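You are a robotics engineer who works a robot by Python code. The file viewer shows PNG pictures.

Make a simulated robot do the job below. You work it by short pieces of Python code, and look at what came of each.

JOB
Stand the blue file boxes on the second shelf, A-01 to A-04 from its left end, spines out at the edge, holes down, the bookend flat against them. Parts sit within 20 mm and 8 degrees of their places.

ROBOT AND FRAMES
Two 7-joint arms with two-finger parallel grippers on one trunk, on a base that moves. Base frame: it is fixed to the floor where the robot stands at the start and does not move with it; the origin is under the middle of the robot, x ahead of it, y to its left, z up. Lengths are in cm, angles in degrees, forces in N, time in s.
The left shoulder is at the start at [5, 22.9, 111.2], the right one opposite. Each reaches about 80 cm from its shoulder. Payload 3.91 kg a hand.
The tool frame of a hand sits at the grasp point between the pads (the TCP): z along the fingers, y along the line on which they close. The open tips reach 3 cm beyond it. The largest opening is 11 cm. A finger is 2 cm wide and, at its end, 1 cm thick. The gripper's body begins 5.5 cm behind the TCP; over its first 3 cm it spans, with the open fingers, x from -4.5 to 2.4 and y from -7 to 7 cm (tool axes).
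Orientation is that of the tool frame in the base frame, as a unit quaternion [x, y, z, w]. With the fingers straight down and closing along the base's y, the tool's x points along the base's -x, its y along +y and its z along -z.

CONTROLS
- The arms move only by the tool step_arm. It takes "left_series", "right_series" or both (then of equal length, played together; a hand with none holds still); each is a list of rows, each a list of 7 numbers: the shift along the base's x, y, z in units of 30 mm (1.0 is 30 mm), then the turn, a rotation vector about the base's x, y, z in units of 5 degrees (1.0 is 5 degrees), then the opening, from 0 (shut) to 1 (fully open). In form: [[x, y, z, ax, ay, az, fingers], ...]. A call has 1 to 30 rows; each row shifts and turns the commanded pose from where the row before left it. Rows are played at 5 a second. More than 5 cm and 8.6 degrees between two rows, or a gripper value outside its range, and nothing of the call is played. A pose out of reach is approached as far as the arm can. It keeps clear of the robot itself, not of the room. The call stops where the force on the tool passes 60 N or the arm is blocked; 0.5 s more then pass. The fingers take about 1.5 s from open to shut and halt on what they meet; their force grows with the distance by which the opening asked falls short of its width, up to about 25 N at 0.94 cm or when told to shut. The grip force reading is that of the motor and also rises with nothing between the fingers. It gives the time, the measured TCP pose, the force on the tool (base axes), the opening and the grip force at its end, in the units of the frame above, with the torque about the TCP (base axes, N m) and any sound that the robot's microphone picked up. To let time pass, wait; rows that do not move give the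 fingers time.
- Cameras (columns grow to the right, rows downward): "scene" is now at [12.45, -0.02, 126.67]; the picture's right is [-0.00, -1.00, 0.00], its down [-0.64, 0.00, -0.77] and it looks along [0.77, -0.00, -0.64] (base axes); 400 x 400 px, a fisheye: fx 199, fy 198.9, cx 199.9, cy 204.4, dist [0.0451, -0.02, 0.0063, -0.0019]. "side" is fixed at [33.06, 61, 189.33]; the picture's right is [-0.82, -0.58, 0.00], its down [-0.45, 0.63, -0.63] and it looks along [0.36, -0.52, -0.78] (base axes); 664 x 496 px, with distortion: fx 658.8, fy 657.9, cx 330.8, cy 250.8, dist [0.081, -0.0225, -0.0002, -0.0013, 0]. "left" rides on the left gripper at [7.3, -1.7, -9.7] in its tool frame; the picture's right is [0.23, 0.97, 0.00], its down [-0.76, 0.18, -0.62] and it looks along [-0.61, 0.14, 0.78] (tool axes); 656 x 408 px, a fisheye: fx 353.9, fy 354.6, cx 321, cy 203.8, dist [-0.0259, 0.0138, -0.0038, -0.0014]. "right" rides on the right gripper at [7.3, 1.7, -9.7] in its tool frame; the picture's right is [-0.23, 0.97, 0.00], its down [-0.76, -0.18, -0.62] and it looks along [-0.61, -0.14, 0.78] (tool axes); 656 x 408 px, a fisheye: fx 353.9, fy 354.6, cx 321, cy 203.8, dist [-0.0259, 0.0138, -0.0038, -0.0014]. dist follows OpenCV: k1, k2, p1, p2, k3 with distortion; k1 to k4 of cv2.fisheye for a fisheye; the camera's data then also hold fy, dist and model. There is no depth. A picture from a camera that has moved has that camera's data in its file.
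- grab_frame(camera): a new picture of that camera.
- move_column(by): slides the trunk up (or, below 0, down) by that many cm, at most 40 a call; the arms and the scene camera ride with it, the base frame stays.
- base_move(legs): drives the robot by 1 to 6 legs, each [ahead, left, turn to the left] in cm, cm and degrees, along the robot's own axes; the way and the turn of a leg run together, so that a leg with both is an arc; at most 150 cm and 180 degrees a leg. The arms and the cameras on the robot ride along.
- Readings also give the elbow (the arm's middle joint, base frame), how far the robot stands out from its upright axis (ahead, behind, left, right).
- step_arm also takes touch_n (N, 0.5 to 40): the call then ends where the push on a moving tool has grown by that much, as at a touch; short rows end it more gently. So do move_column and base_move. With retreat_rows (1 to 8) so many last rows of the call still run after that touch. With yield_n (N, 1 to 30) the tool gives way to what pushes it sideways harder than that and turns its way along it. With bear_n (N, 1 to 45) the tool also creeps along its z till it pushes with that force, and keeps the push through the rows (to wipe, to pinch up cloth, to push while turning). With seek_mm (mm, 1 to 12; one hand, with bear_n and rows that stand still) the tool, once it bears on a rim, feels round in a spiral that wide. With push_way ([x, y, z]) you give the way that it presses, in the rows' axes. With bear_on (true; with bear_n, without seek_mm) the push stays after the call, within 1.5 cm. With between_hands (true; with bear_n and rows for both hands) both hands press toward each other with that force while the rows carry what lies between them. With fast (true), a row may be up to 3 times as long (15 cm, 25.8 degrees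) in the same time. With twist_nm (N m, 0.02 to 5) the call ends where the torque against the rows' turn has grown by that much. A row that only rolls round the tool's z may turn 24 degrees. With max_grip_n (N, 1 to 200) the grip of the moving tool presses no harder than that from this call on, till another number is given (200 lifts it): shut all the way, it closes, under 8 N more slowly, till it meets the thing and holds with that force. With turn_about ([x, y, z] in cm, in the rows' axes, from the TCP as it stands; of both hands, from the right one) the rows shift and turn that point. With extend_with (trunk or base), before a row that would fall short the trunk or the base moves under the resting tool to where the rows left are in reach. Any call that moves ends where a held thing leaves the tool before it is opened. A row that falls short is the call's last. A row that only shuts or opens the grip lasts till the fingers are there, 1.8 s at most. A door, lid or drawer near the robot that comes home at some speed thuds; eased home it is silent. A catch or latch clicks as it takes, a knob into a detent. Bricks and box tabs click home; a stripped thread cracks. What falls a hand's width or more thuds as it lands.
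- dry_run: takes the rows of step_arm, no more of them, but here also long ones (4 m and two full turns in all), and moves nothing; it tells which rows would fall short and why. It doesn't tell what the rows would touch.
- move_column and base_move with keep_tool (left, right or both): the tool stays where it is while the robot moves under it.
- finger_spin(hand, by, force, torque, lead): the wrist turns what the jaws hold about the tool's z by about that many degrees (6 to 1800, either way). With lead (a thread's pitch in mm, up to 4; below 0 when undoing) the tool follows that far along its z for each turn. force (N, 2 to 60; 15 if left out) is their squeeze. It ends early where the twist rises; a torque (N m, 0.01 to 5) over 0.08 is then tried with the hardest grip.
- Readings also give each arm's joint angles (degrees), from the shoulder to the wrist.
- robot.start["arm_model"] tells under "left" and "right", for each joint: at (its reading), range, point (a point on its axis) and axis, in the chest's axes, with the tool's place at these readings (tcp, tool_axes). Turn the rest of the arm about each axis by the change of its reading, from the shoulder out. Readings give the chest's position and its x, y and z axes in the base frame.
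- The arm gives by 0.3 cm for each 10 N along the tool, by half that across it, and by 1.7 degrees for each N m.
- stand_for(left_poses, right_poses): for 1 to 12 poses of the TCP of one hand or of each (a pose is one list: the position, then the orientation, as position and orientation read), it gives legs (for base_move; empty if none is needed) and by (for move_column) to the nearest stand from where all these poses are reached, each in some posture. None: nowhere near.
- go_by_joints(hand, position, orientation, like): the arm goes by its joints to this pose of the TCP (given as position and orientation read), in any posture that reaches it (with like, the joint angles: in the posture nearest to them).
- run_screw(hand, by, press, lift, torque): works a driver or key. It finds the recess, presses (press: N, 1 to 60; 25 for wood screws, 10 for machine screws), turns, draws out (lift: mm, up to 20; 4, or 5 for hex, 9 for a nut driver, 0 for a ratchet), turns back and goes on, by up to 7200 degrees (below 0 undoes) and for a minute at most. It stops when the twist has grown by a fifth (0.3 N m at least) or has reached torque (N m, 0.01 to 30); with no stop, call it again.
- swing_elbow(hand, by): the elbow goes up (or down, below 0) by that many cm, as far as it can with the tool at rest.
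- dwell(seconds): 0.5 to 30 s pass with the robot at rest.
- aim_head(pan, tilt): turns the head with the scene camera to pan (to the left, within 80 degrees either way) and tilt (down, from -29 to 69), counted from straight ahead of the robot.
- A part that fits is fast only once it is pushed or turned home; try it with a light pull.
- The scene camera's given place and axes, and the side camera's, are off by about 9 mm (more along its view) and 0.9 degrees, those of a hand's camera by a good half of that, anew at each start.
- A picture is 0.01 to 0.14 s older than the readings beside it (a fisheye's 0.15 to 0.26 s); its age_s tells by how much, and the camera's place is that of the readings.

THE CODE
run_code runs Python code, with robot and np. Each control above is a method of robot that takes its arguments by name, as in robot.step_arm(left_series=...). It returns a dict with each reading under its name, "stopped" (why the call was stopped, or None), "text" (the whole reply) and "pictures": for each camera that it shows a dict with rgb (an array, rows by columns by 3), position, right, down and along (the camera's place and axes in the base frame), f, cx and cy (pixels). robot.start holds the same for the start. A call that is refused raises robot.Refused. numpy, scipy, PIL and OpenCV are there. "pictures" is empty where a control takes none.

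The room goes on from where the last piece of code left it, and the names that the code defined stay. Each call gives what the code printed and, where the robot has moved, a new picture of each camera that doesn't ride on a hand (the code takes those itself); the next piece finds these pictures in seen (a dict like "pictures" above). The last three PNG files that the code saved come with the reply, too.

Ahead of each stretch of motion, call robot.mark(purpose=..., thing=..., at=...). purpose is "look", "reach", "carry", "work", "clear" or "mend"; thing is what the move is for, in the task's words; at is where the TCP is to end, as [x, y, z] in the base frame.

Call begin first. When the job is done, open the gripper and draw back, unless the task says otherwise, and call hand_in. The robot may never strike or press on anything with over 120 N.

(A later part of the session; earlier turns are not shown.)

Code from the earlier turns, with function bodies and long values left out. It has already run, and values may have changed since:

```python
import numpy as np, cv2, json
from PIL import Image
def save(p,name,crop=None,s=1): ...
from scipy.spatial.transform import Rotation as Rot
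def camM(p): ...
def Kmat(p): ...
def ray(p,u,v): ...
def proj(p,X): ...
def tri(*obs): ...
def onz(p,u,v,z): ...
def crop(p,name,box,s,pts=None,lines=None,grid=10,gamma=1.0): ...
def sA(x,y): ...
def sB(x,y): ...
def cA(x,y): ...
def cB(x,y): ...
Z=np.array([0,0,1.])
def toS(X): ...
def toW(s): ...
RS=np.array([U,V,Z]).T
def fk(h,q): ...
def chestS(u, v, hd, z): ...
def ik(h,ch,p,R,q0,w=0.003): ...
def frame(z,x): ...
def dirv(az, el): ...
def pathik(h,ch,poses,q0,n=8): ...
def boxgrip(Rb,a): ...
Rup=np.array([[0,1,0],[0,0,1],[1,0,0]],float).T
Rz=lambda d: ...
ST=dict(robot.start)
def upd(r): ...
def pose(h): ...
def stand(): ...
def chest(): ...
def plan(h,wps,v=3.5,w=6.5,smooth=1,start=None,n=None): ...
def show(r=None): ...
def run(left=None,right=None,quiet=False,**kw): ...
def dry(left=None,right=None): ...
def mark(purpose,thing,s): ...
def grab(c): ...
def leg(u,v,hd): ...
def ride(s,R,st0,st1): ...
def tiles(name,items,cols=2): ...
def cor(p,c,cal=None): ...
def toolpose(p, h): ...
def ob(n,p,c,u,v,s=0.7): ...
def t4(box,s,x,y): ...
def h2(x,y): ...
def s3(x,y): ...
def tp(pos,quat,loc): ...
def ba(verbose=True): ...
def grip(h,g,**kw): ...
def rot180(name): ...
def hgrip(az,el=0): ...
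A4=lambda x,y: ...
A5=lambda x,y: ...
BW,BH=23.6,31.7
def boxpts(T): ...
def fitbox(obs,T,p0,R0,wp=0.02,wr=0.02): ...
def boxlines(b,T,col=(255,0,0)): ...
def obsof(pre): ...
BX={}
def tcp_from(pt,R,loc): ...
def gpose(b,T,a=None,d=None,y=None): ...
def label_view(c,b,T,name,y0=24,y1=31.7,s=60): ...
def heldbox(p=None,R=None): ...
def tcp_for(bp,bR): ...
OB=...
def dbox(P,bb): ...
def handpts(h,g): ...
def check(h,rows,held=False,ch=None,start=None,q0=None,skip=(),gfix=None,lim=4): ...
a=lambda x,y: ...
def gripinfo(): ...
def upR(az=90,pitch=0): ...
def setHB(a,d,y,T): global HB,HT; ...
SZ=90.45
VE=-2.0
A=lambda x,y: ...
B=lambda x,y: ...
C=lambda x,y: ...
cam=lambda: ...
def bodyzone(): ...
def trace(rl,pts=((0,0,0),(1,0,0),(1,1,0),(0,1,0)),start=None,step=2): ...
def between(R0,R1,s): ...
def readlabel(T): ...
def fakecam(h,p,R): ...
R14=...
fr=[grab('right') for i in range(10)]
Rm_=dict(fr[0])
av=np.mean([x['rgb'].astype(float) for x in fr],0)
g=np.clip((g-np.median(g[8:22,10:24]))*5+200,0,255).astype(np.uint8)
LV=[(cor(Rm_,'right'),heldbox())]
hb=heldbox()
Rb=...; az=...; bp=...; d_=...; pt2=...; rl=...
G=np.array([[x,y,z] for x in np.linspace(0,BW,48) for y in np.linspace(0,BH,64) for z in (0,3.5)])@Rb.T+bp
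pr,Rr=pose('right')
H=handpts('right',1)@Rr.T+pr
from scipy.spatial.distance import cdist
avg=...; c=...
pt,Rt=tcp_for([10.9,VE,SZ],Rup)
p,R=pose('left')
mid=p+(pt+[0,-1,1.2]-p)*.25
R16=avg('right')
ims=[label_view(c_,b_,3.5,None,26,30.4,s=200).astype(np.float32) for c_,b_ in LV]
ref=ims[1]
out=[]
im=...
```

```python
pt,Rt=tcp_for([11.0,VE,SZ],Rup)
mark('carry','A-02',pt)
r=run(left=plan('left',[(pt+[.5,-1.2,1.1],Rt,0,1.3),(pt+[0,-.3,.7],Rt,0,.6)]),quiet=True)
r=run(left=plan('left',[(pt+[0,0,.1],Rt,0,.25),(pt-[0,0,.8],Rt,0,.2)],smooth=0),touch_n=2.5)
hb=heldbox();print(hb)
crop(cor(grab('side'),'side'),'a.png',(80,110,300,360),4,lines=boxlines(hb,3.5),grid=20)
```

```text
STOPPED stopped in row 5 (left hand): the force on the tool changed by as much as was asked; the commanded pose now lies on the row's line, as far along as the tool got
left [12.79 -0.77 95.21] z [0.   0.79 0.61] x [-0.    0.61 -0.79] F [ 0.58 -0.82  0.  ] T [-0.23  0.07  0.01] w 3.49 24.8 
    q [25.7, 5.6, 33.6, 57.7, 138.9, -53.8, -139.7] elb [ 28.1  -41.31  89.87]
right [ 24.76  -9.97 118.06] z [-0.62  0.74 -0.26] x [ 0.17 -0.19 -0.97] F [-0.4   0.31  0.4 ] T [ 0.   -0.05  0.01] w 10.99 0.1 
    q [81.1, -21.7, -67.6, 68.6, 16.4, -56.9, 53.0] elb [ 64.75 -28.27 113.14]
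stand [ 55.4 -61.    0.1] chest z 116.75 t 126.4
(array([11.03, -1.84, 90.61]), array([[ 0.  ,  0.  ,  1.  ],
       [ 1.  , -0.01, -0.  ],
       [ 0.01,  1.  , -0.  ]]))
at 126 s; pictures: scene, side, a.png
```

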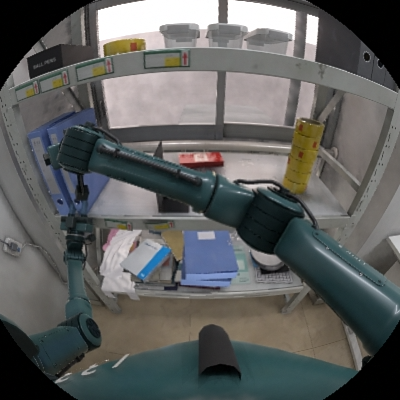

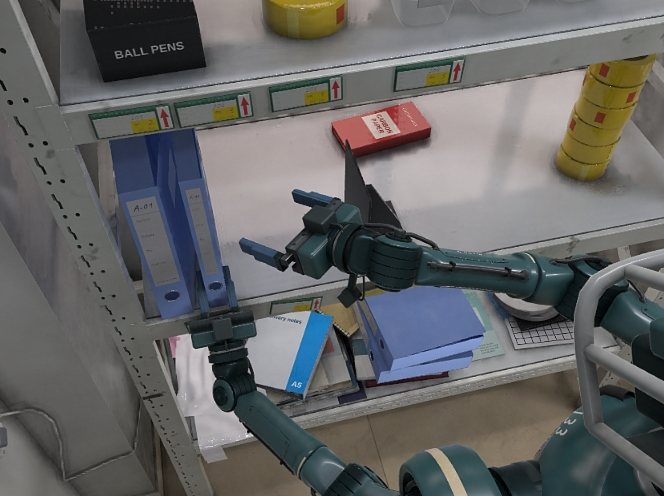

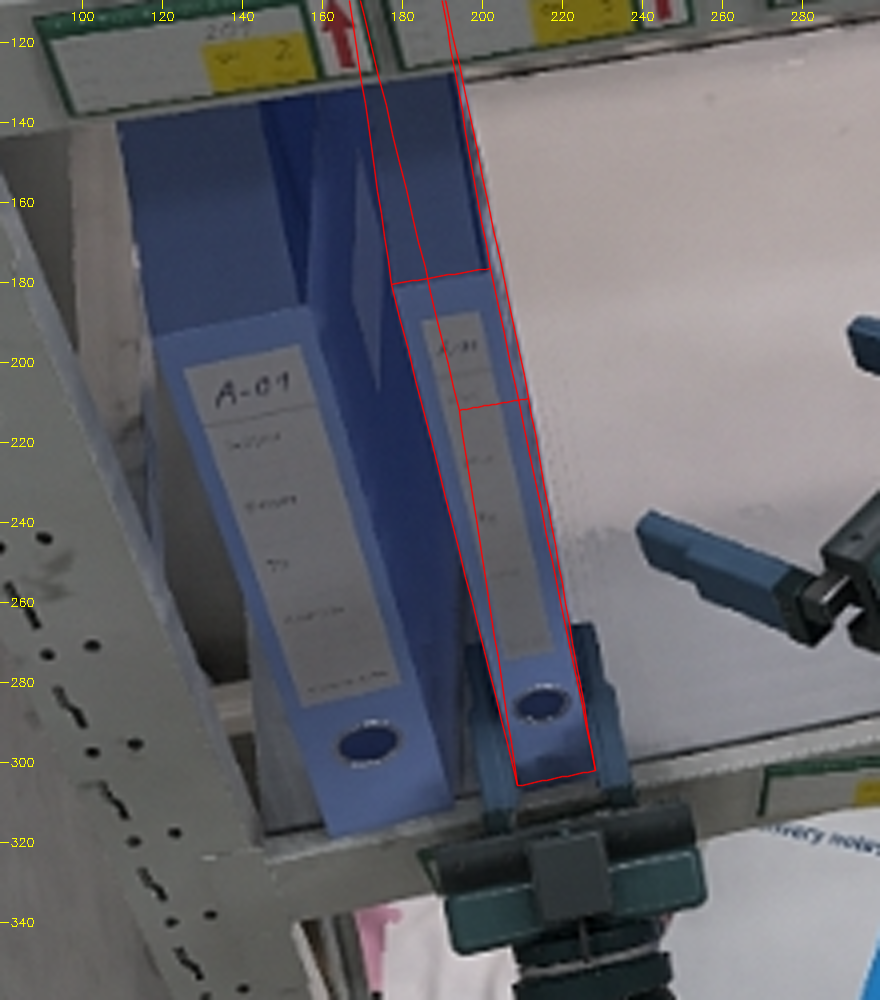

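```python
p,R=pose('left');g=4.8/11
mark('clear','A-02',p+[0.2,-8,0])
r=run(left=[[float(x) for x in np.r_[RS@np.array([.15,0,0])/3,0,0,0,g]],[0]*6+[g],[0]*6+[g]],quiet=True)
p,R=pose('left')
r=run(left=plan('left',[(p+[0,-3,0],None,g,.8),(p+[0,-7,0],None,g,1.5)]))
OB['A2']=([11,-2,90],[17.5,22,122.3]);OB['pileL']=([20,2,38],[41,29,47.5])
rt=BX['Rtop'];dz=ST['chest position'][2]-82
bd=(rt[0]+np.array([0,-10.5,0]),rt[1])
pg,Rg=gpose(bd,5.5,22,2.3,6.5);preg=pg-9.5*Rg[:,2]+[0,-2,0];print(pg,preg)
Rdg=rt[1]@frame(dirv(92,-45),-Z);tipd=rt[0]+rt[1]@np.array([11.8,13,5.6]);pdg=tipd-Rdg@np.array([.9,0,3]);print(tipd,pdg)
rdy=pdg+[1,-21,5]
p,R=pose('left');pr,Rr=pose('right')
wl=[(p+[4,-5,-1],between(R,Rg,.15),.6,2),(preg+[0,0,dz],Rg,.9)]
wr=[(pr+[12,-6,-2],between(Rr,Rdg,.2),.8,2.5),(rdy+[0,0,dz],Rdg,.35)]
rl=plan('left',wl,v=3,w=7);rr=plan('right',wr,v=3);n=max(len(rl),len(rr));rl=plan('left',wl,v=3,w=7,n=n+3);rr=plan('right',wr,v=3,n=n)+[[0]*6+[.35]]*3
check('left',rl,skip=('body',));check('right',rr,skip=('body',));d_=dry(left=rl,right=rr)
```

```text
left [12.9  -8.04 95.2 ] z [0.  0.8 0.6] x [ 0.   0.6 -0.8] F [0.8 0.3 0.2] T [-0.04 -0.01 -0.03] w 4.78 0.1 
    q [12.5, 1.8, 35.7, 76.6, 137.7, -51.1, -132.1] elb [ 29.99 -47.66  86.44]
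right [ 24.76  -9.97 118.06] z [-0.62  0.74 -0.26] x [ 0.17 -0.19 -0.97] F [0.15 0.13 0.7 ] T [-0.04 -0.   -0.02] w 10.99 0.0 
    q [81.1, -21.7, -67.6, 68.6, 16.4, -56.9, 53.0] elb [ 64.75 -28.27 113.14]
stand [ 55.4 -61.    0.1] chest z 116.75 t 129.2
[49.71 -5.54 53.36] [ 41.36 -11.97  54.28]
[58.77 12.38 55.22] [59.27 10.91 57.94]
ik err 0.01 q [ 20.  45. -40.  94. 139. -32.  -8.] elb [ 11. -47.  96.] wr [ 25. -21.  91.] {('hand', 'A1'): (np.float64(3.4), 0), ('hand', 'A2'): (np.float64(3.3), 0)}
ik err 0.00 q [ 61.  30. -70. 115.  28. -83.  70.] elb [ 92. -31. 104.] wr [ 64. -23. 111.] {}
24 rows: every row is in reach
at 129 s; pictures: scene, side
```

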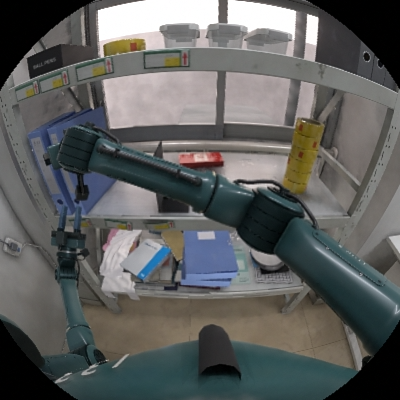

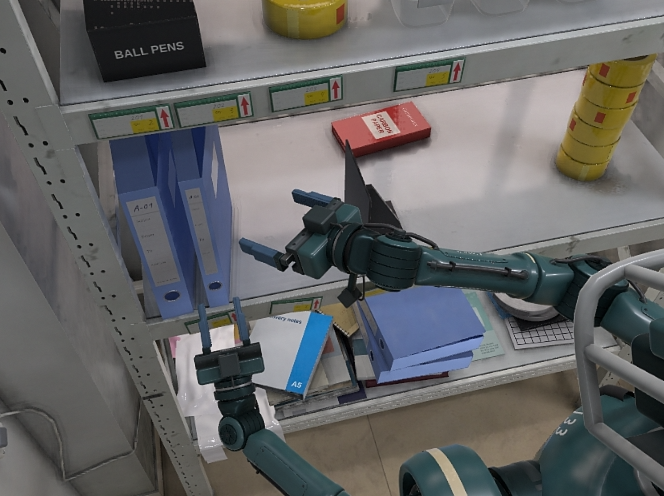

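```python
mark('reach','blue file box',preg)
r=run(left=rl,right=rr,quiet=True)
assert not r['stopped']
r=upd(robot.move_column(by=-dz));show(r)
assert not r['stopped']
L17=grab('left');R17=grab('right');S17=grab('scene')
LN=boxlines(BX['Rtop'],5.5)+boxlines(BX['Rlow'],5.5,(0,255,0))
crop(cor(L17,'left'),'a.png',(0,0,656,408),2,lines=LN,grid=50);crop(cor(R17,'right'),'b.png',(0,0,656,408),2,lines=LN,grid=50)
rr=plan('right',[(pdg+[0,-4,3.5],Rdg,.35,3),(pdg+[0,0,2.2],Rdg,.35,1.5)]);check('right',rr,skip=('body',));d_=dry(right=rr)
```

```text
left [ 41.3  -11.9   54.36] z [ 0.88  0.47 -0.1 ] x [ 0.46 -0.88 -0.06] F [-0.08  0.86 -0.3 ] T [-0.01  0.02 -0.02] w 9.88 0.0 
    q [19.9, 45.8, -40.4, 94.5, 138.8, -31.4, -7.7] elb [ 10.93 -47.16  61.24]
right [60.46 -9.89 62.98] z [-0.18  0.7  -0.69] x [ 0.02 -0.7  -0.72] F [ 0.22  0.05 -1.4 ] T [ 0.    0.01 -0.04] w 3.87 0.0 
    q [55.3, 27.9, -62.6, 115.2, 25.2, -85.2, 65.0] elb [ 90.69 -32.17  66.78]
stand [ 55.4 -61.    0.1] chest z 81.85 t 139.2
ik err 0.01 q [ 68.   7. -61.  53.  35. -55.  40.] elb [ 80. -27.  71.] wr [63. -2. 73.] {('hand', 'stackR'): (np.float64(0.5), 10)}
11 rows: every row is in reach
at 139 s; pictures: scene, side, a.png, b.png
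```

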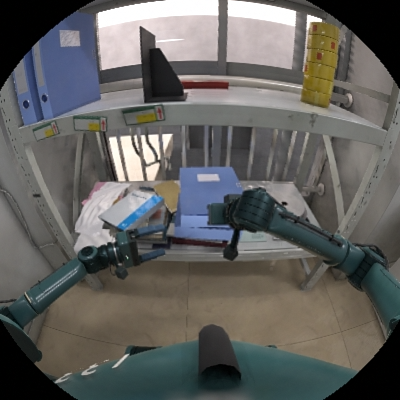

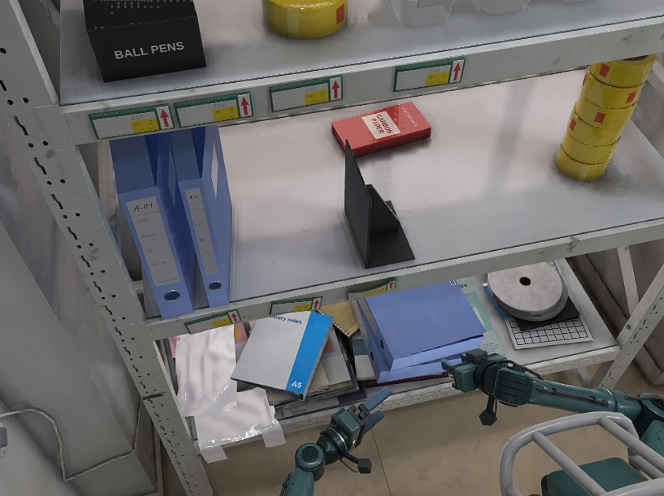

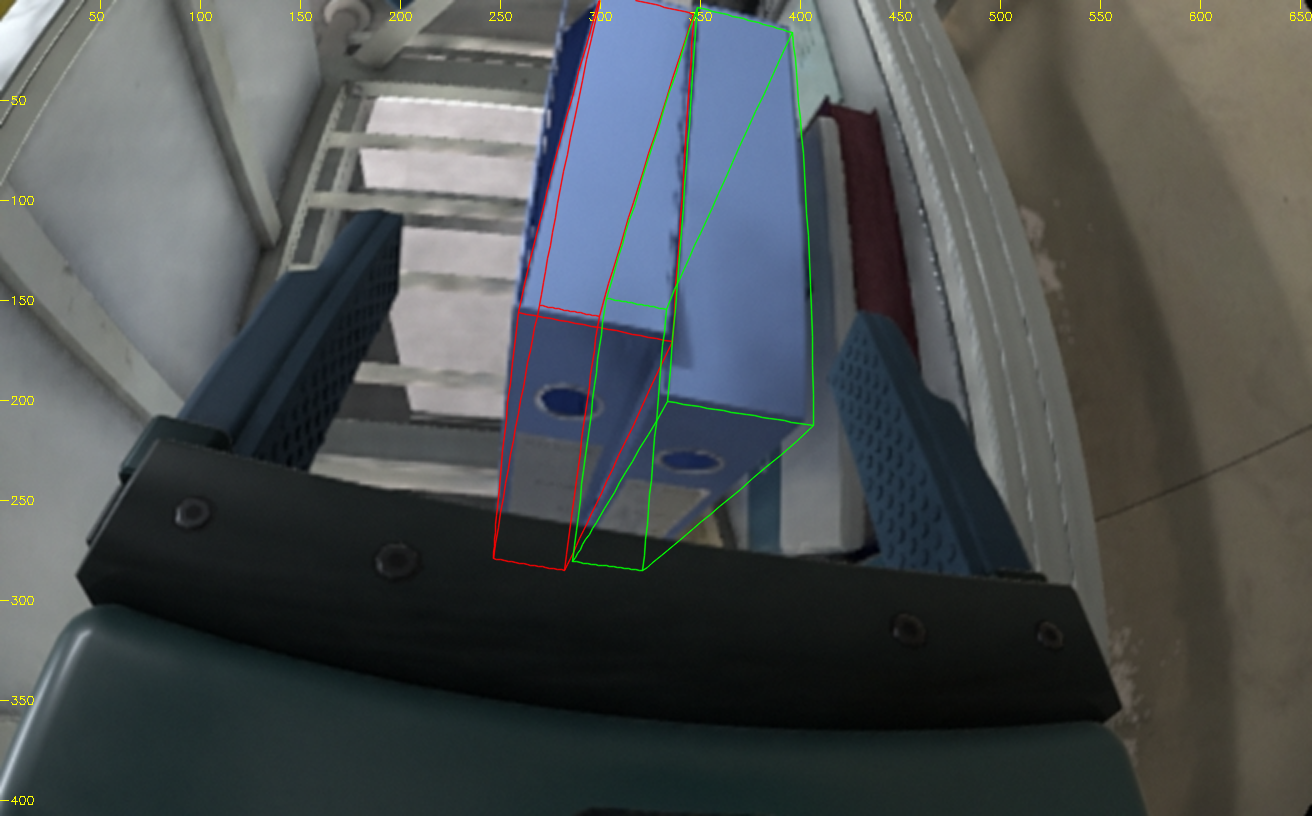

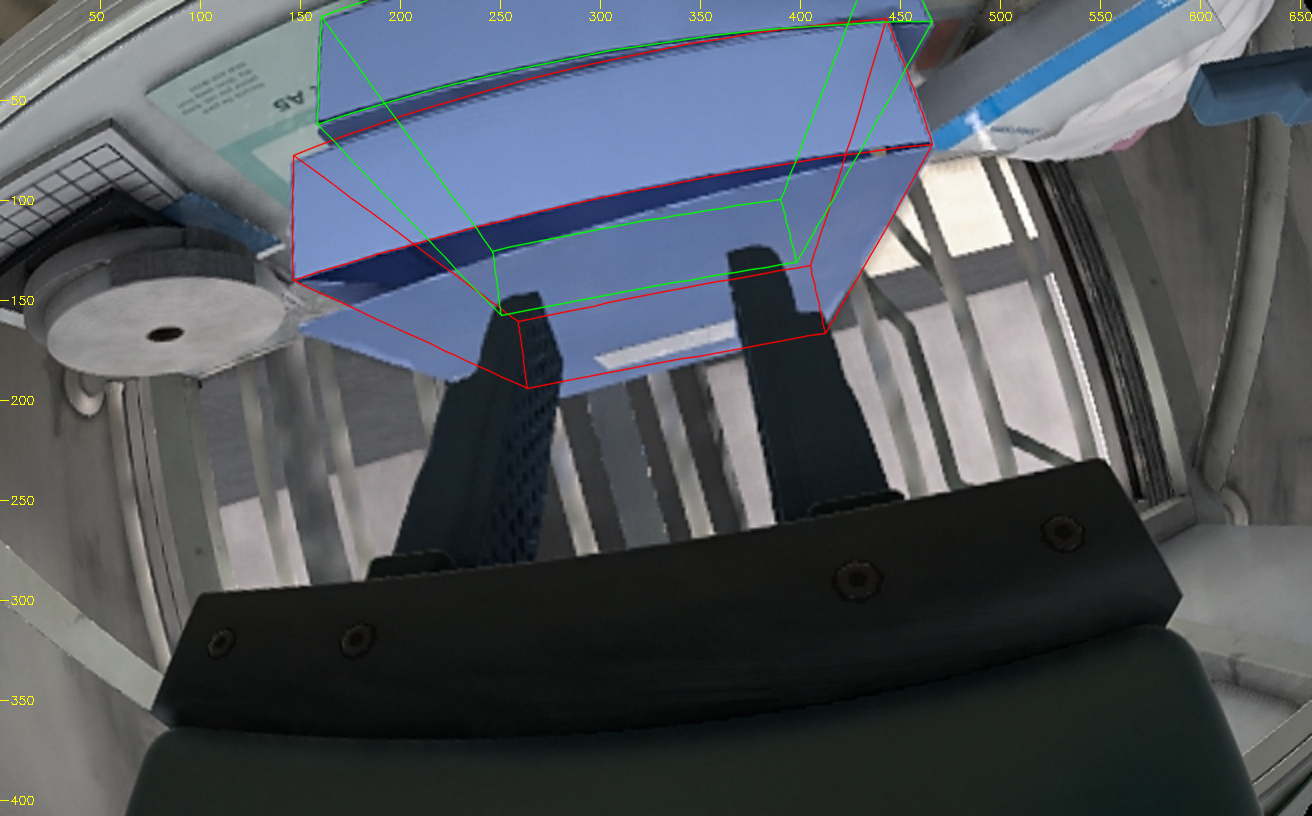

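```python
mark('reach','blue file box',pdg)
r=run(right=rr,quiet=True);assert not r['stopped']
p,R=pose('right')
r=run(right=plan('right',[(p-[0,0,3.6],None)],v=.3,smooth=0),touch_n=4)
p0d,R=pose('right');print('tip in box',rt[1].T@(p0d+R@np.array([.9,0,3])-rt[0]))
dv=np.array([-0.3,-10.3,0])
mark('work','blue file box',p0d+dv)
r=run(right=[[0]*6+[.35]]+plan('right',[(p0d+dv*.4,None)],v=.8),bear_n=6,push_way=[0,0,-1])
b=(rt[0]+pose('right')[0]-p0d,rt[1]);LN=boxlines(b,5.5)+boxlines(BX['Rlow'],5.5,(0,255,0))
crop(cor(grab('left'),'left'),'a.png',(0,0,656,408),2,lines=LN,grid=50);crop(cor(grab('side'),'side'),'b.png',(330,260,530,440),5,lines=LN,grid=20)
```

```text
STOPPED stopped in row 9 (right hand): the force on the tool changed by as much as was asked; the commanded pose now lies on the row's line, as far along as the tool got
left [ 41.25 -12.01  54.23] z [ 0.88  0.47 -0.1 ] x [ 0.46 -0.89 -0.05] F [-0.01 -0.14  0.4 ] T [-0.03 -0.01 -0.04] w 9.88 0.1 
    q [19.9, 45.8, -40.4, 94.5, 138.8, -31.4, -7.7] elb [ 10.82 -47.04  61.  ]
right [59.27 10.82 57.97] z [-0.17  0.7  -0.7 ] x [ 0.01 -0.7  -0.71] F [-0.15 -0.13  1.5 ] T [-0.02 -0.02 -0.01] w 3.87 0.0 
    q [66.1, 6.4, -60.5, 51.6, 33.3, -52.9, 39.6] elb [ 79.58 -27.26  70.14]
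stand [ 55.4 -61.    0.1] chest z 81.8 t 144.0
heard thud
tip in box [11.8  12.9   5.62]
left [ 41.26 -12.02  54.25] z [ 0.88  0.47 -0.1 ] x [ 0.46 -0.89 -0.05] F [ 0.5   0.03 -0.2 ] T [-0.01 -0.02  0.01] w 9.88 0.1 
    q [19.9, 45.8, -40.4, 94.5, 138.8, -31.4, -7.8] elb [ 10.82 -47.04  61.  ]
right [59.21  6.91 57.9 ] z [-0.17  0.71 -0.69] x [ 0.02 -0.69 -0.72] F [0.94 0.29 6.8 ] T [ 0.11 -0.11  0.  ] w 3.87 0.0 
    q [61.4, 12.2, -60.9, 67.8, 28.3, -59.3, 46.8] elb [ 82.59 -28.59  68.14]
stand [ 55.4 -61.    0.1] chest z 81.81 t 146.0
at 146 s; pictures: scene, side, a.png, b.png
```

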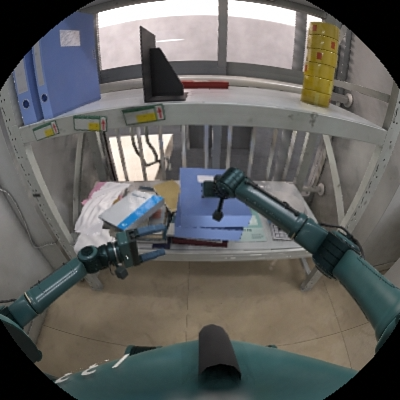

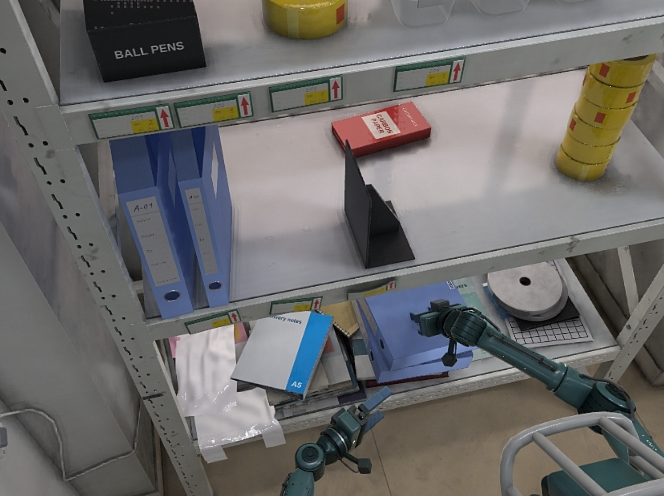

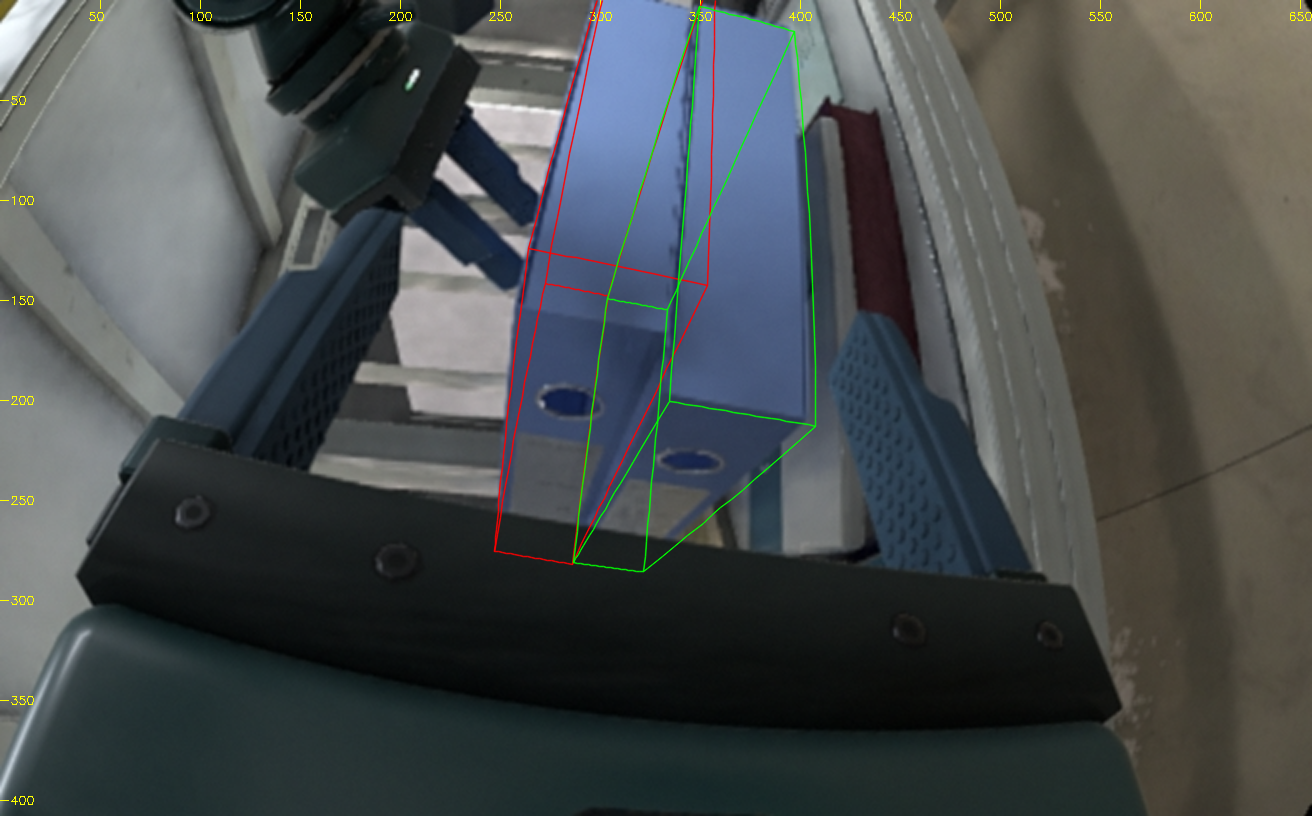

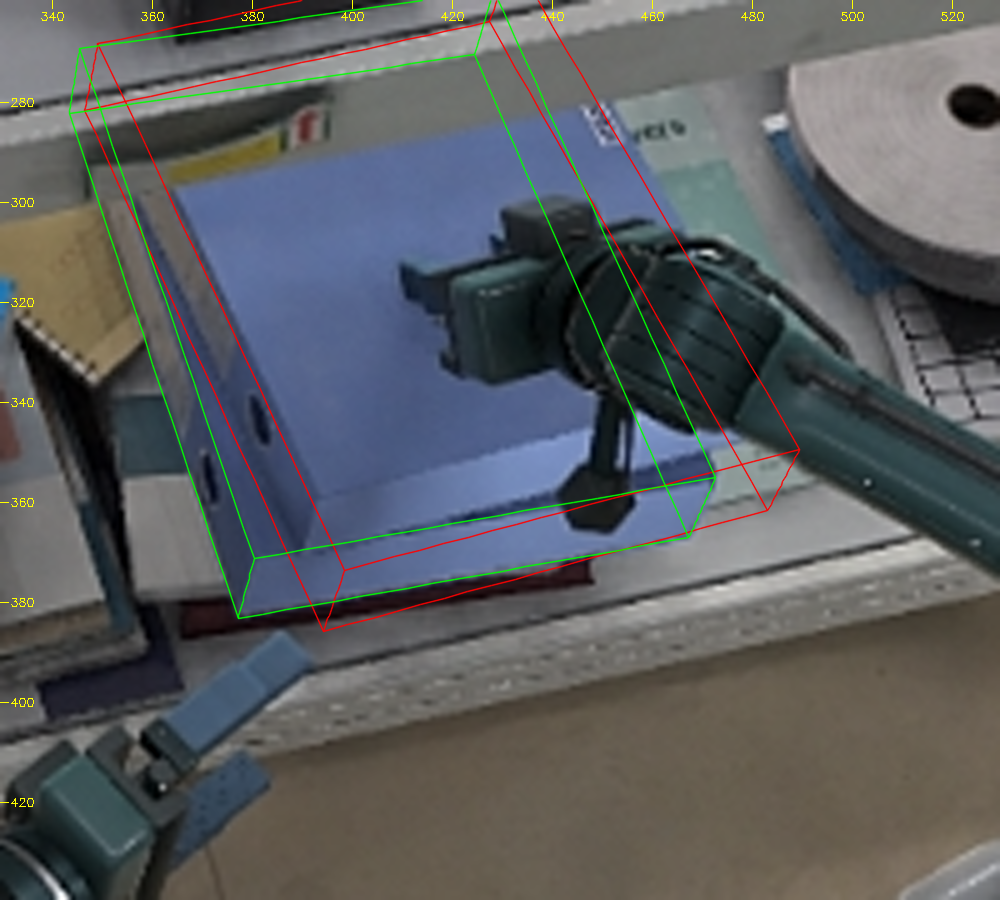

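```python
p,R=pose('right');tg=p0d+[-0.1,1.7,0]
mark('mend','blue file box',tg)
rr=plan('right',[(p+[0,1,1.3],None,.35,1),(tg+[0,0,1.0],None,.35,1.5),(tg+[0,0,.1],None,.35,.5)]);d_=dry(right=rr)
assert 'every row' in d_['text']
r=run(right=rr,quiet=True)
p0d,R=pose('right');dv=np.array([-0.3,-9.5,0])
mark('work','blue file box',p0d+dv)
r=run(right=[[0]*6+[.35]]*3+plan('right',[(p0d+dv*.32,None)],v=.6,smooth=0),bear_n=12,push_way=[0,0,-1])
b=(rt[0]+pose('right')[0]-p0d,rt[1]);LN=boxlines(b,5.5)+boxlines(BX['Rlow'],5.5,(0,255,0))
crop(cor(grab('left'),'left'),'a.png',(0,0,656,408),2,lines=LN,grid=50);crop(cor(grab('side'),'side'),'b.png',(330,260,530,440),5,lines=LN,grid=20)
```

```text
9 rows: every row is in reach
left [ 41.21 -12.07  54.3 ] z [ 0.88  0.46 -0.1 ] x [ 0.46 -0.89 -0.05] F [-0.29 -0.12  0.4 ] T [-0.02 -0.01 -0.01] w 9.88 0.1 
    q [19.9, 45.8, -40.4, 94.5, 138.8, -31.4, -7.8] elb [ 10.82 -47.04  61.  ]
right [59.    9.44 58.14] z [-0.17  0.71 -0.68] x [ 0.02 -0.69 -0.72] F [ 1.22  0.26 12.1 ] T [ 0.15 -0.05 -0.01] w 3.88 0.1 
    q [63.4, 7.9, -59.3, 57.6, 29.4, -55.0, 42.1] elb [ 80.64 -27.87  69.07]
stand [ 55.4 -61.    0.1] chest z 81.81 t 150.2
at 150 s; pictures: scene, side, a.png, b.png
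```

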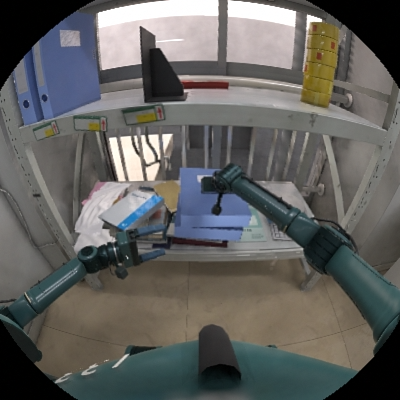

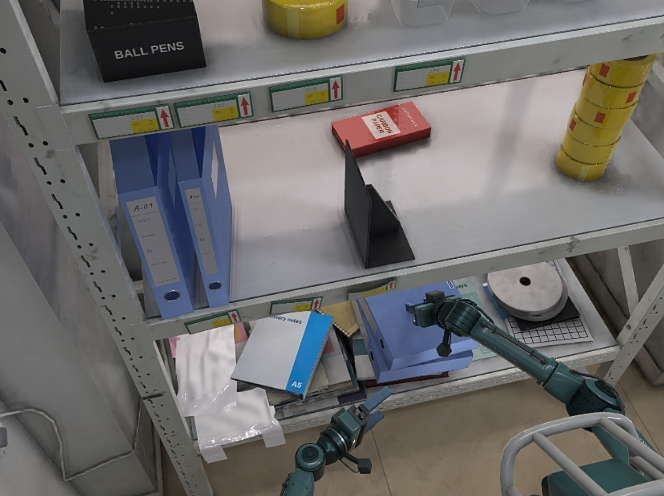

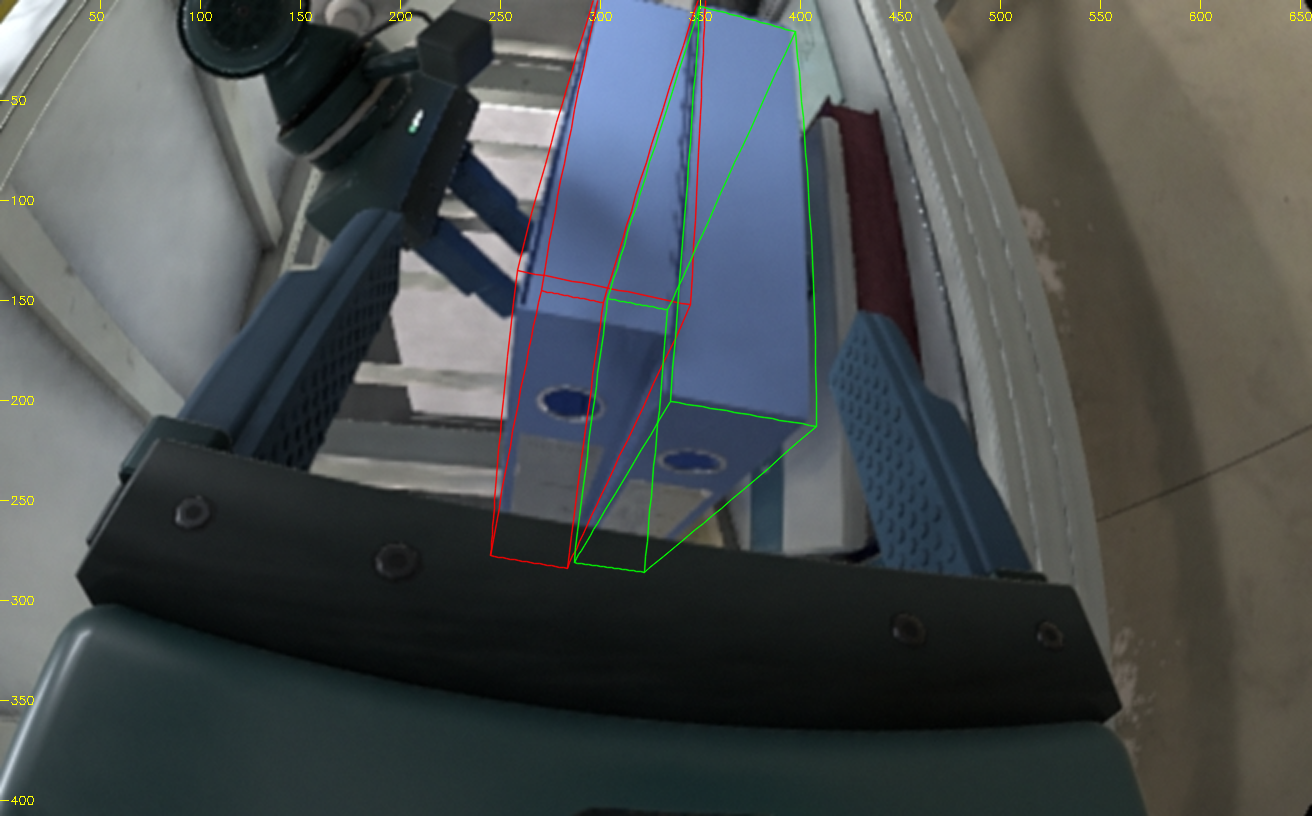

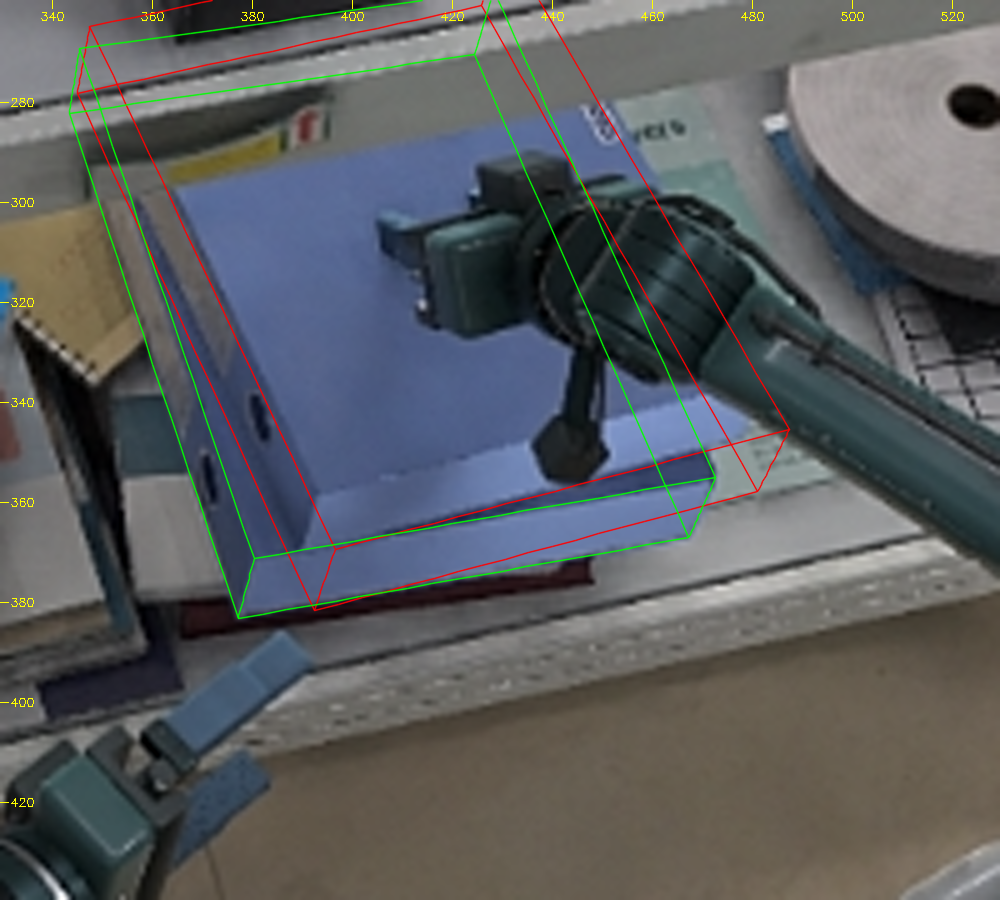

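```python
p,R=pose('right')
r=run(right=plan('right',[(p+[0,-.6,0],None)],v=.08,smooth=0),touch_n=12)
print(r['text'])
```

```text
left [ 41.21 -12.07  54.31] z [ 0.88  0.46 -0.1 ] x [ 0.46 -0.89 -0.05] F [-0.11  0.43 -0.3 ] T [-0.01  0.02  0.01] w 9.88 0.1 
    q [19.9, 45.8, -40.4, 94.5, 138.8, -31.4, -7.8] elb [ 10.82 -47.04  61.  ]
right [59.11  8.82 58.07] z [-0.17  0.71 -0.68] x [ 0.02 -0.69 -0.72] F [ 0.78  0.01 12.6 ] T [ 0.19 -0.06 -0.02] w 3.88 0.1 
    q [62.7, 8.9, -59.3, 60.2, 28.7, -56.2, 43.2] elb [ 81.14 -28.05  68.5 ]
stand [ 55.4 -61.    0.1] chest z 81.81 t 152.1
t: 152.1
left_position: [63.43, 1.99, 54.31]
left_orientation: [0.103, 0.734, -0.669, -0.058]
left_ft_force: [0.4, -0.2, -0.3]
left_ft_torque: [0.02, 0.0, 0.01]
left_grip_width: 9.88
left_grip_force: 0.1
left_joint angles: [19.9, 45.8, -40.4, 94.5, 138.8, -31.4, -7.8]
left_elbow: [56.82, 47.85, 61.0]
right_position: [67.55, -25.21, 58.07]
right_orientation: [0.281, 0.873, -0.068, 0.392]
right_ft_force: [-0.5, -0.6, 12.6]
right_ft_torque: [-0.17, -0.1, -0.02]
right_grip_width: 3.88
right_grip_force: 0.1
right_joint angles: [62.7, 8.9, -59.3, 60.2, 28.7, -56.2, 43.2]
right_elbow: [25.25, -17.79, 68.5]
right joints allow a turn about the tool's z of: [160.0, -250.0]
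trunk travel left (down, up): [-3.9, 46.4]
robot x, y, heading: [17.13, 23.21, -40.7]
stands out: [72.9, 29.5, 51.7, 33.4]
chest position: [17.23, 23.46, 81.81]
chest axes: [[0.7593, -0.6507, 0.0015], [0.6507, 0.7593, 0.0], [-0.0011, 0.001, 1.0]]
head pan, tilt: [-0.1, 39.5]
at 152 s; pictures: scene, side
```

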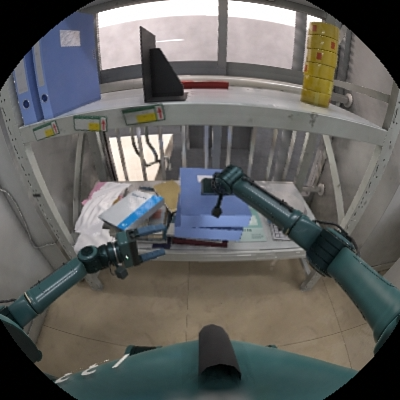

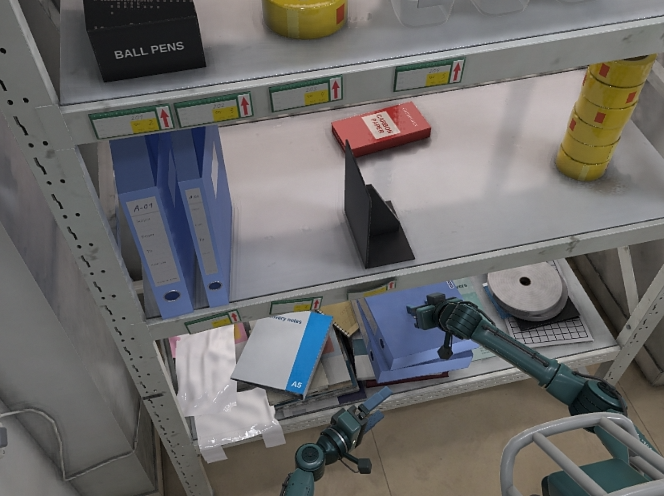

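```python
p,R=pose('right')
Rd2=rt[1]@hgrip(100,-25);g=.6;loc=np.array([0,g*5.5+.9,3])
tipd=rt[0]+rt[1]@np.array([11.8,14,5.7]);pd2=tipd-Rd2@loc;print(pd2,Rd2)
rr=plan('right',[(p+[0,-.5,2.5],None,.35,1.2),(pd2+[0,-1.5,2.5],between(R,Rd2,.6),.5),(pd2+[0,0,1.8],Rd2,g)],w=7.5)
OB['stackR']=([45,-2,38],[72,32,55.8]);check('right',rr,skip=('body',));d_=dry(right=rr)
pp,RR=p.copy(),R.copy();m=[]
for rw in rr:
    pp=pp+np.array(rw[:3])*3@RS;RR=Rot.from_rotvec(np.radians(np.array(rw[3:6])*5@RS)).as_matrix()@RR
    m.append((((handpts('right',rw[6])@RR.T+pp)-rt[0])@rt[1])[:,2].min()-5.5)
print(np.round(m,1))
```

```text
[59.49 12.47 60.35] [[ 0.96  0.02 -0.29]
 [ 0.27 -0.41  0.87]
 [-0.11 -0.91 -0.39]]
ik err 0.00 q [ 77.  16. -90.  60.  23. -29. -18.] elb [ 84. -26.  75.] wr [65. -4. 70.] {('hand', 'stackR'): (np.float64(-0.5), 0)}
17 rows: every row is in reach
[0.4 1.3 2.2 2.6 2.7 2.7 2.8 2.8 2.9 3.  2.9 2.7 2.5 2.2 2.  1.9 1.9]
at 152 s; pictures: scene, side
```

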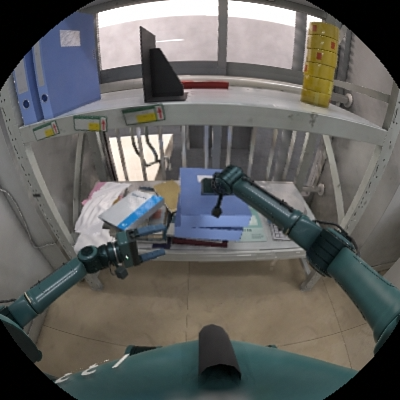

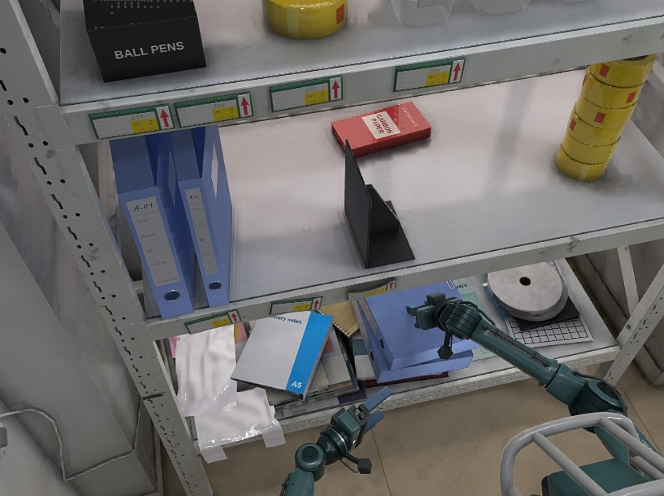

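```python
mark('mend','blue file box',pd2)
r=run(right=rr,quiet=True);assert not r['stopped']
p,R=pose('right')
r=run(right=plan('right',[(p-[0,0,3.2],None)],v=.3,smooth=0),touch_n=4,quiet=True)
p0d,R=pose('right');print('tip in box',rt[1].T@(p0d+R@loc-rt[0]))
dv=np.array([-0.3,-9.8,0])
mark('work','blue file box',p0d+dv)
r=run(right=[[0]*6+[g]]*2+plan('right',[(p0d+dv*.3,None)],v=.7),bear_n=8,push_way=[0,0,-1])
b=(rt[0]+pose('right')[0]-p0d,rt[1]);LN=boxlines(b,5.5)+boxlines(BX['Rlow'],5.5,(0,255,0))
crop(cor(grab('left'),'left'),'a.png',(0,0,656,408),2,lines=LN,grid=50);crop(cor(grab('side'),'side'),'b.png',(330,260,530,440),5,lines=LN,grid=20)
```

```text
STOPPED stopped in row 6 (right hand): the force on the tool changed by as much as was asked; the commanded pose now lies on the row's line, as far along as the tool got
left [ 41.32 -12.    54.11] z [ 0.88  0.47 -0.1 ] x [ 0.46 -0.88 -0.05] F [-0.73 -0.23  0.2 ] T [ 0.01 -0.    0.  ] w 9.88 0.0 
    q [19.9, 45.8, -40.4, 94.5, 138.8, -31.4, -7.8] elb [ 10.82 -47.04  61.  ]
right [59.45 12.35 60.24] z [-0.28  0.88 -0.4 ] x [ 0.96  0.26 -0.1 ] F [ 1.19 -0.16  1.6 ] T [ 0.03 -0.02 -0.02] w 6.5 0.1 
    q [73.8, 15.2, -88.1, 58.8, 18.2, -29.2, -16.1] elb [ 84.03 -26.42  73.43]
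stand [ 55.4 -61.    0.1] chest z 81.82 t 157.8
heard thud
tip in box [11.79 13.88  5.59]
left [ 41.33 -12.    54.14] z [ 0.88  0.46 -0.1 ] x [ 0.46 -0.89 -0.05] F [-0.04 -0.56  0.1 ] T [-0.01 -0.01 -0.02] w 9.88 0.1 
    q [19.8, 45.8, -40.4, 94.4, 138.8, -31.4, -7.8] elb [ 10.82 -47.04  61.  ]
right [59.42  9.6  60.19] z [-0.28  0.88 -0.38] x [ 0.96  0.26 -0.1 ] F [0.44 3.16 6.9 ] T [ 0.25 -0.    0.03] w 6.35 0.1 
    q [71.2, 19.2, -86.0, 68.7, 12.3, -34.7, -12.7] elb [ 86.3  -27.38  72.26]
stand [ 55.4 -61.    0.1] chest z 81.83 t 160.0
at 160 s; pictures: scene, side, a.png, b.png
```

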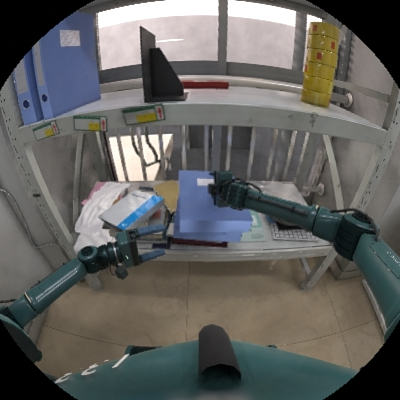

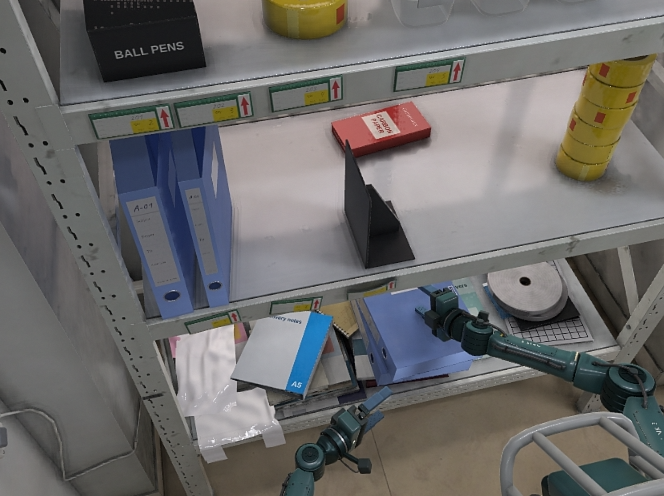

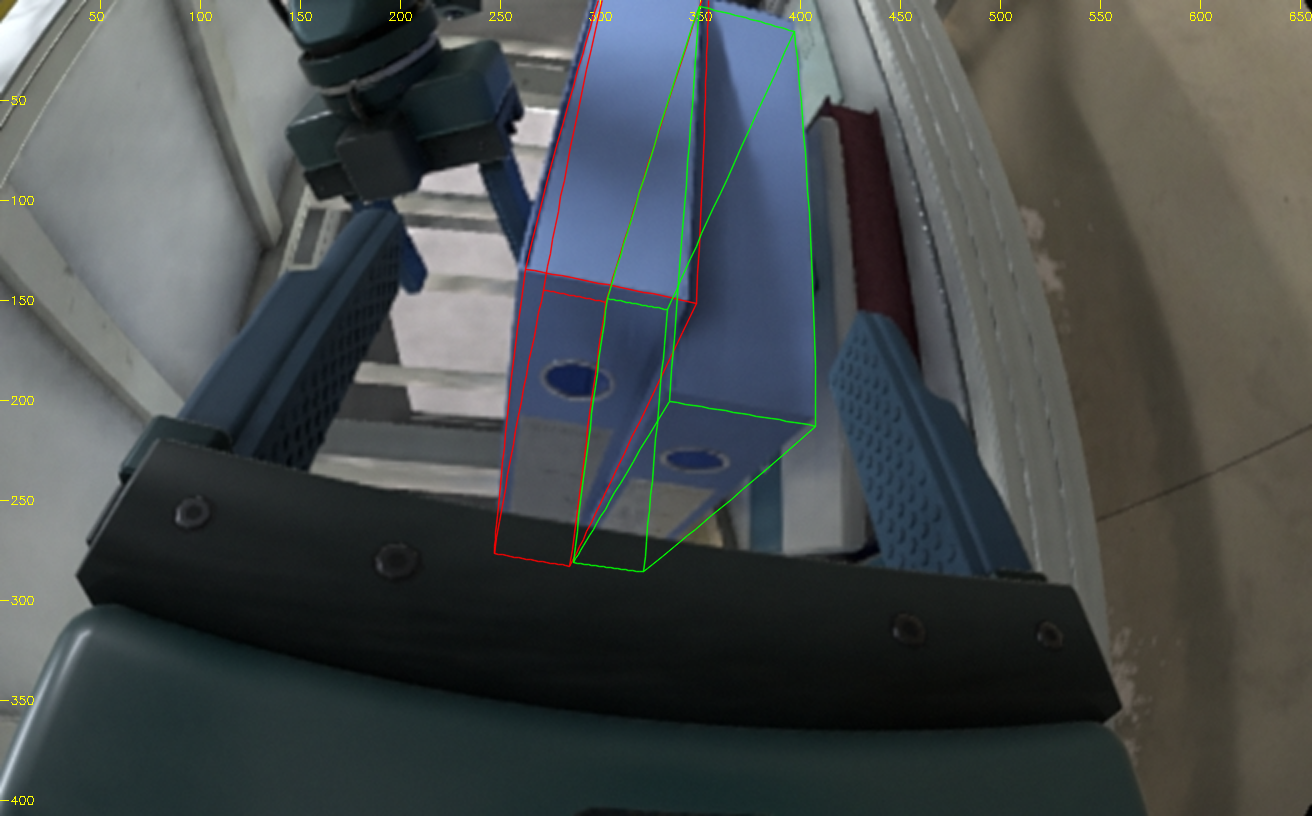

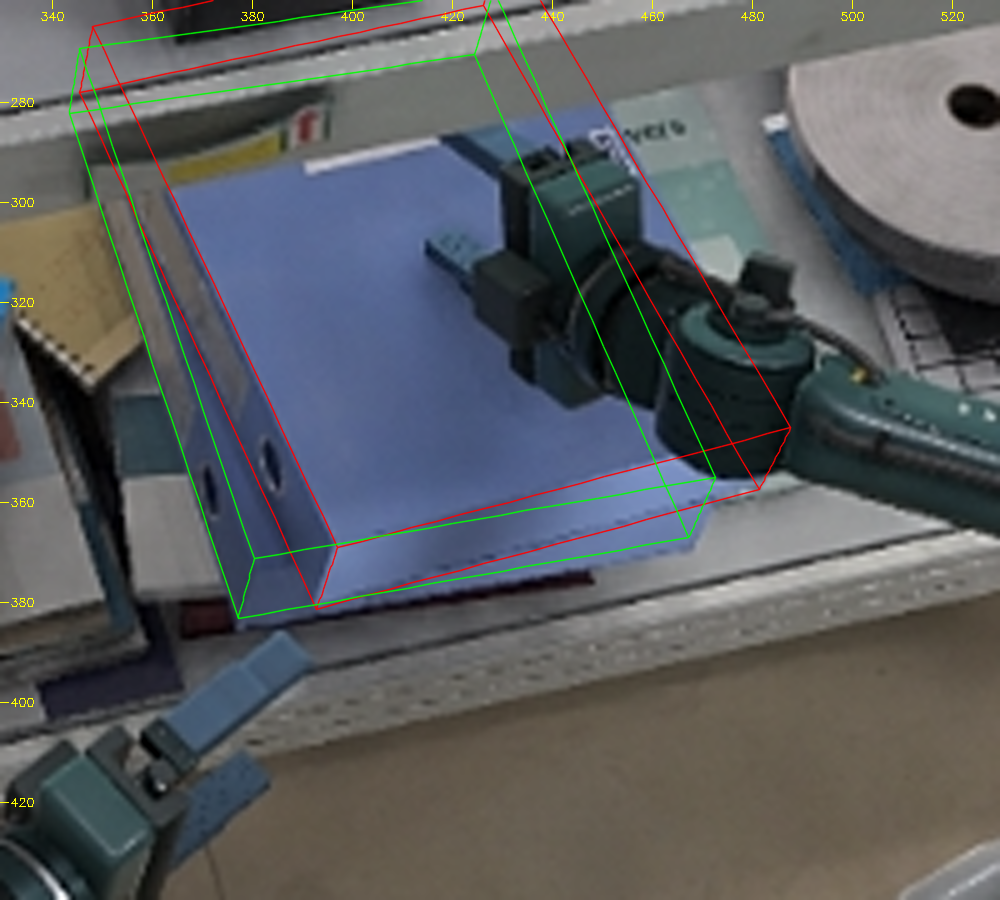

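```python
tgt=p0d+[-.3,-10.3,-.05]
mark('work','blue file box',tgt)
r=run(right=plan('right',[(tgt,None)],v=1.0),bear_n=6.5,push_way=[0,0,-1])
b=(rt[0]+pose('right')[0]-p0d,rt[1]);LN=boxlines(b,5.5)+boxlines(BX['Rlow'],5.5,(0,255,0))
L18=grab('left');D18=grab('side');S18=grab('scene')
crop(cor(L18,'left'),'a.png',(0,0,656,408),2,lines=LN,grid=50);crop(cor(D18,'side'),'b.png',(330,260,530,440),5,lines=LN,grid=20);crop(cor(S18,'scene'),'c.png',(140,160,280,275),8,lines=LN)
```

```text
left [ 41.33 -12.    54.13] z [ 0.88  0.47 -0.1 ] x [ 0.46 -0.88 -0.05] F [ 0.49 -0.11  0.2 ] T [ 0.01 -0.02  0.03] w 9.88 0.0 
    q [19.9, 45.8, -40.4, 94.4, 138.8, -31.4, -7.8] elb [ 10.82 -47.04  61.  ]
right [59.02  1.91 60.28] z [-0.27  0.88 -0.39] x [ 0.96  0.25 -0.1 ] F [1.5  2.09 6.4 ] T [ 0.16  0.   -0.03] w 6.36 0.1 
    q [66.7, 27.1, -84.3, 90.6, 5.9, -48.1, -8.5] elb [ 90.36 -29.59  70.72]
stand [ 55.4 -61.    0.1] chest z 81.83 t 162.3
at 162 s; pictures: scene, side, a.png, b.png, c.png
```

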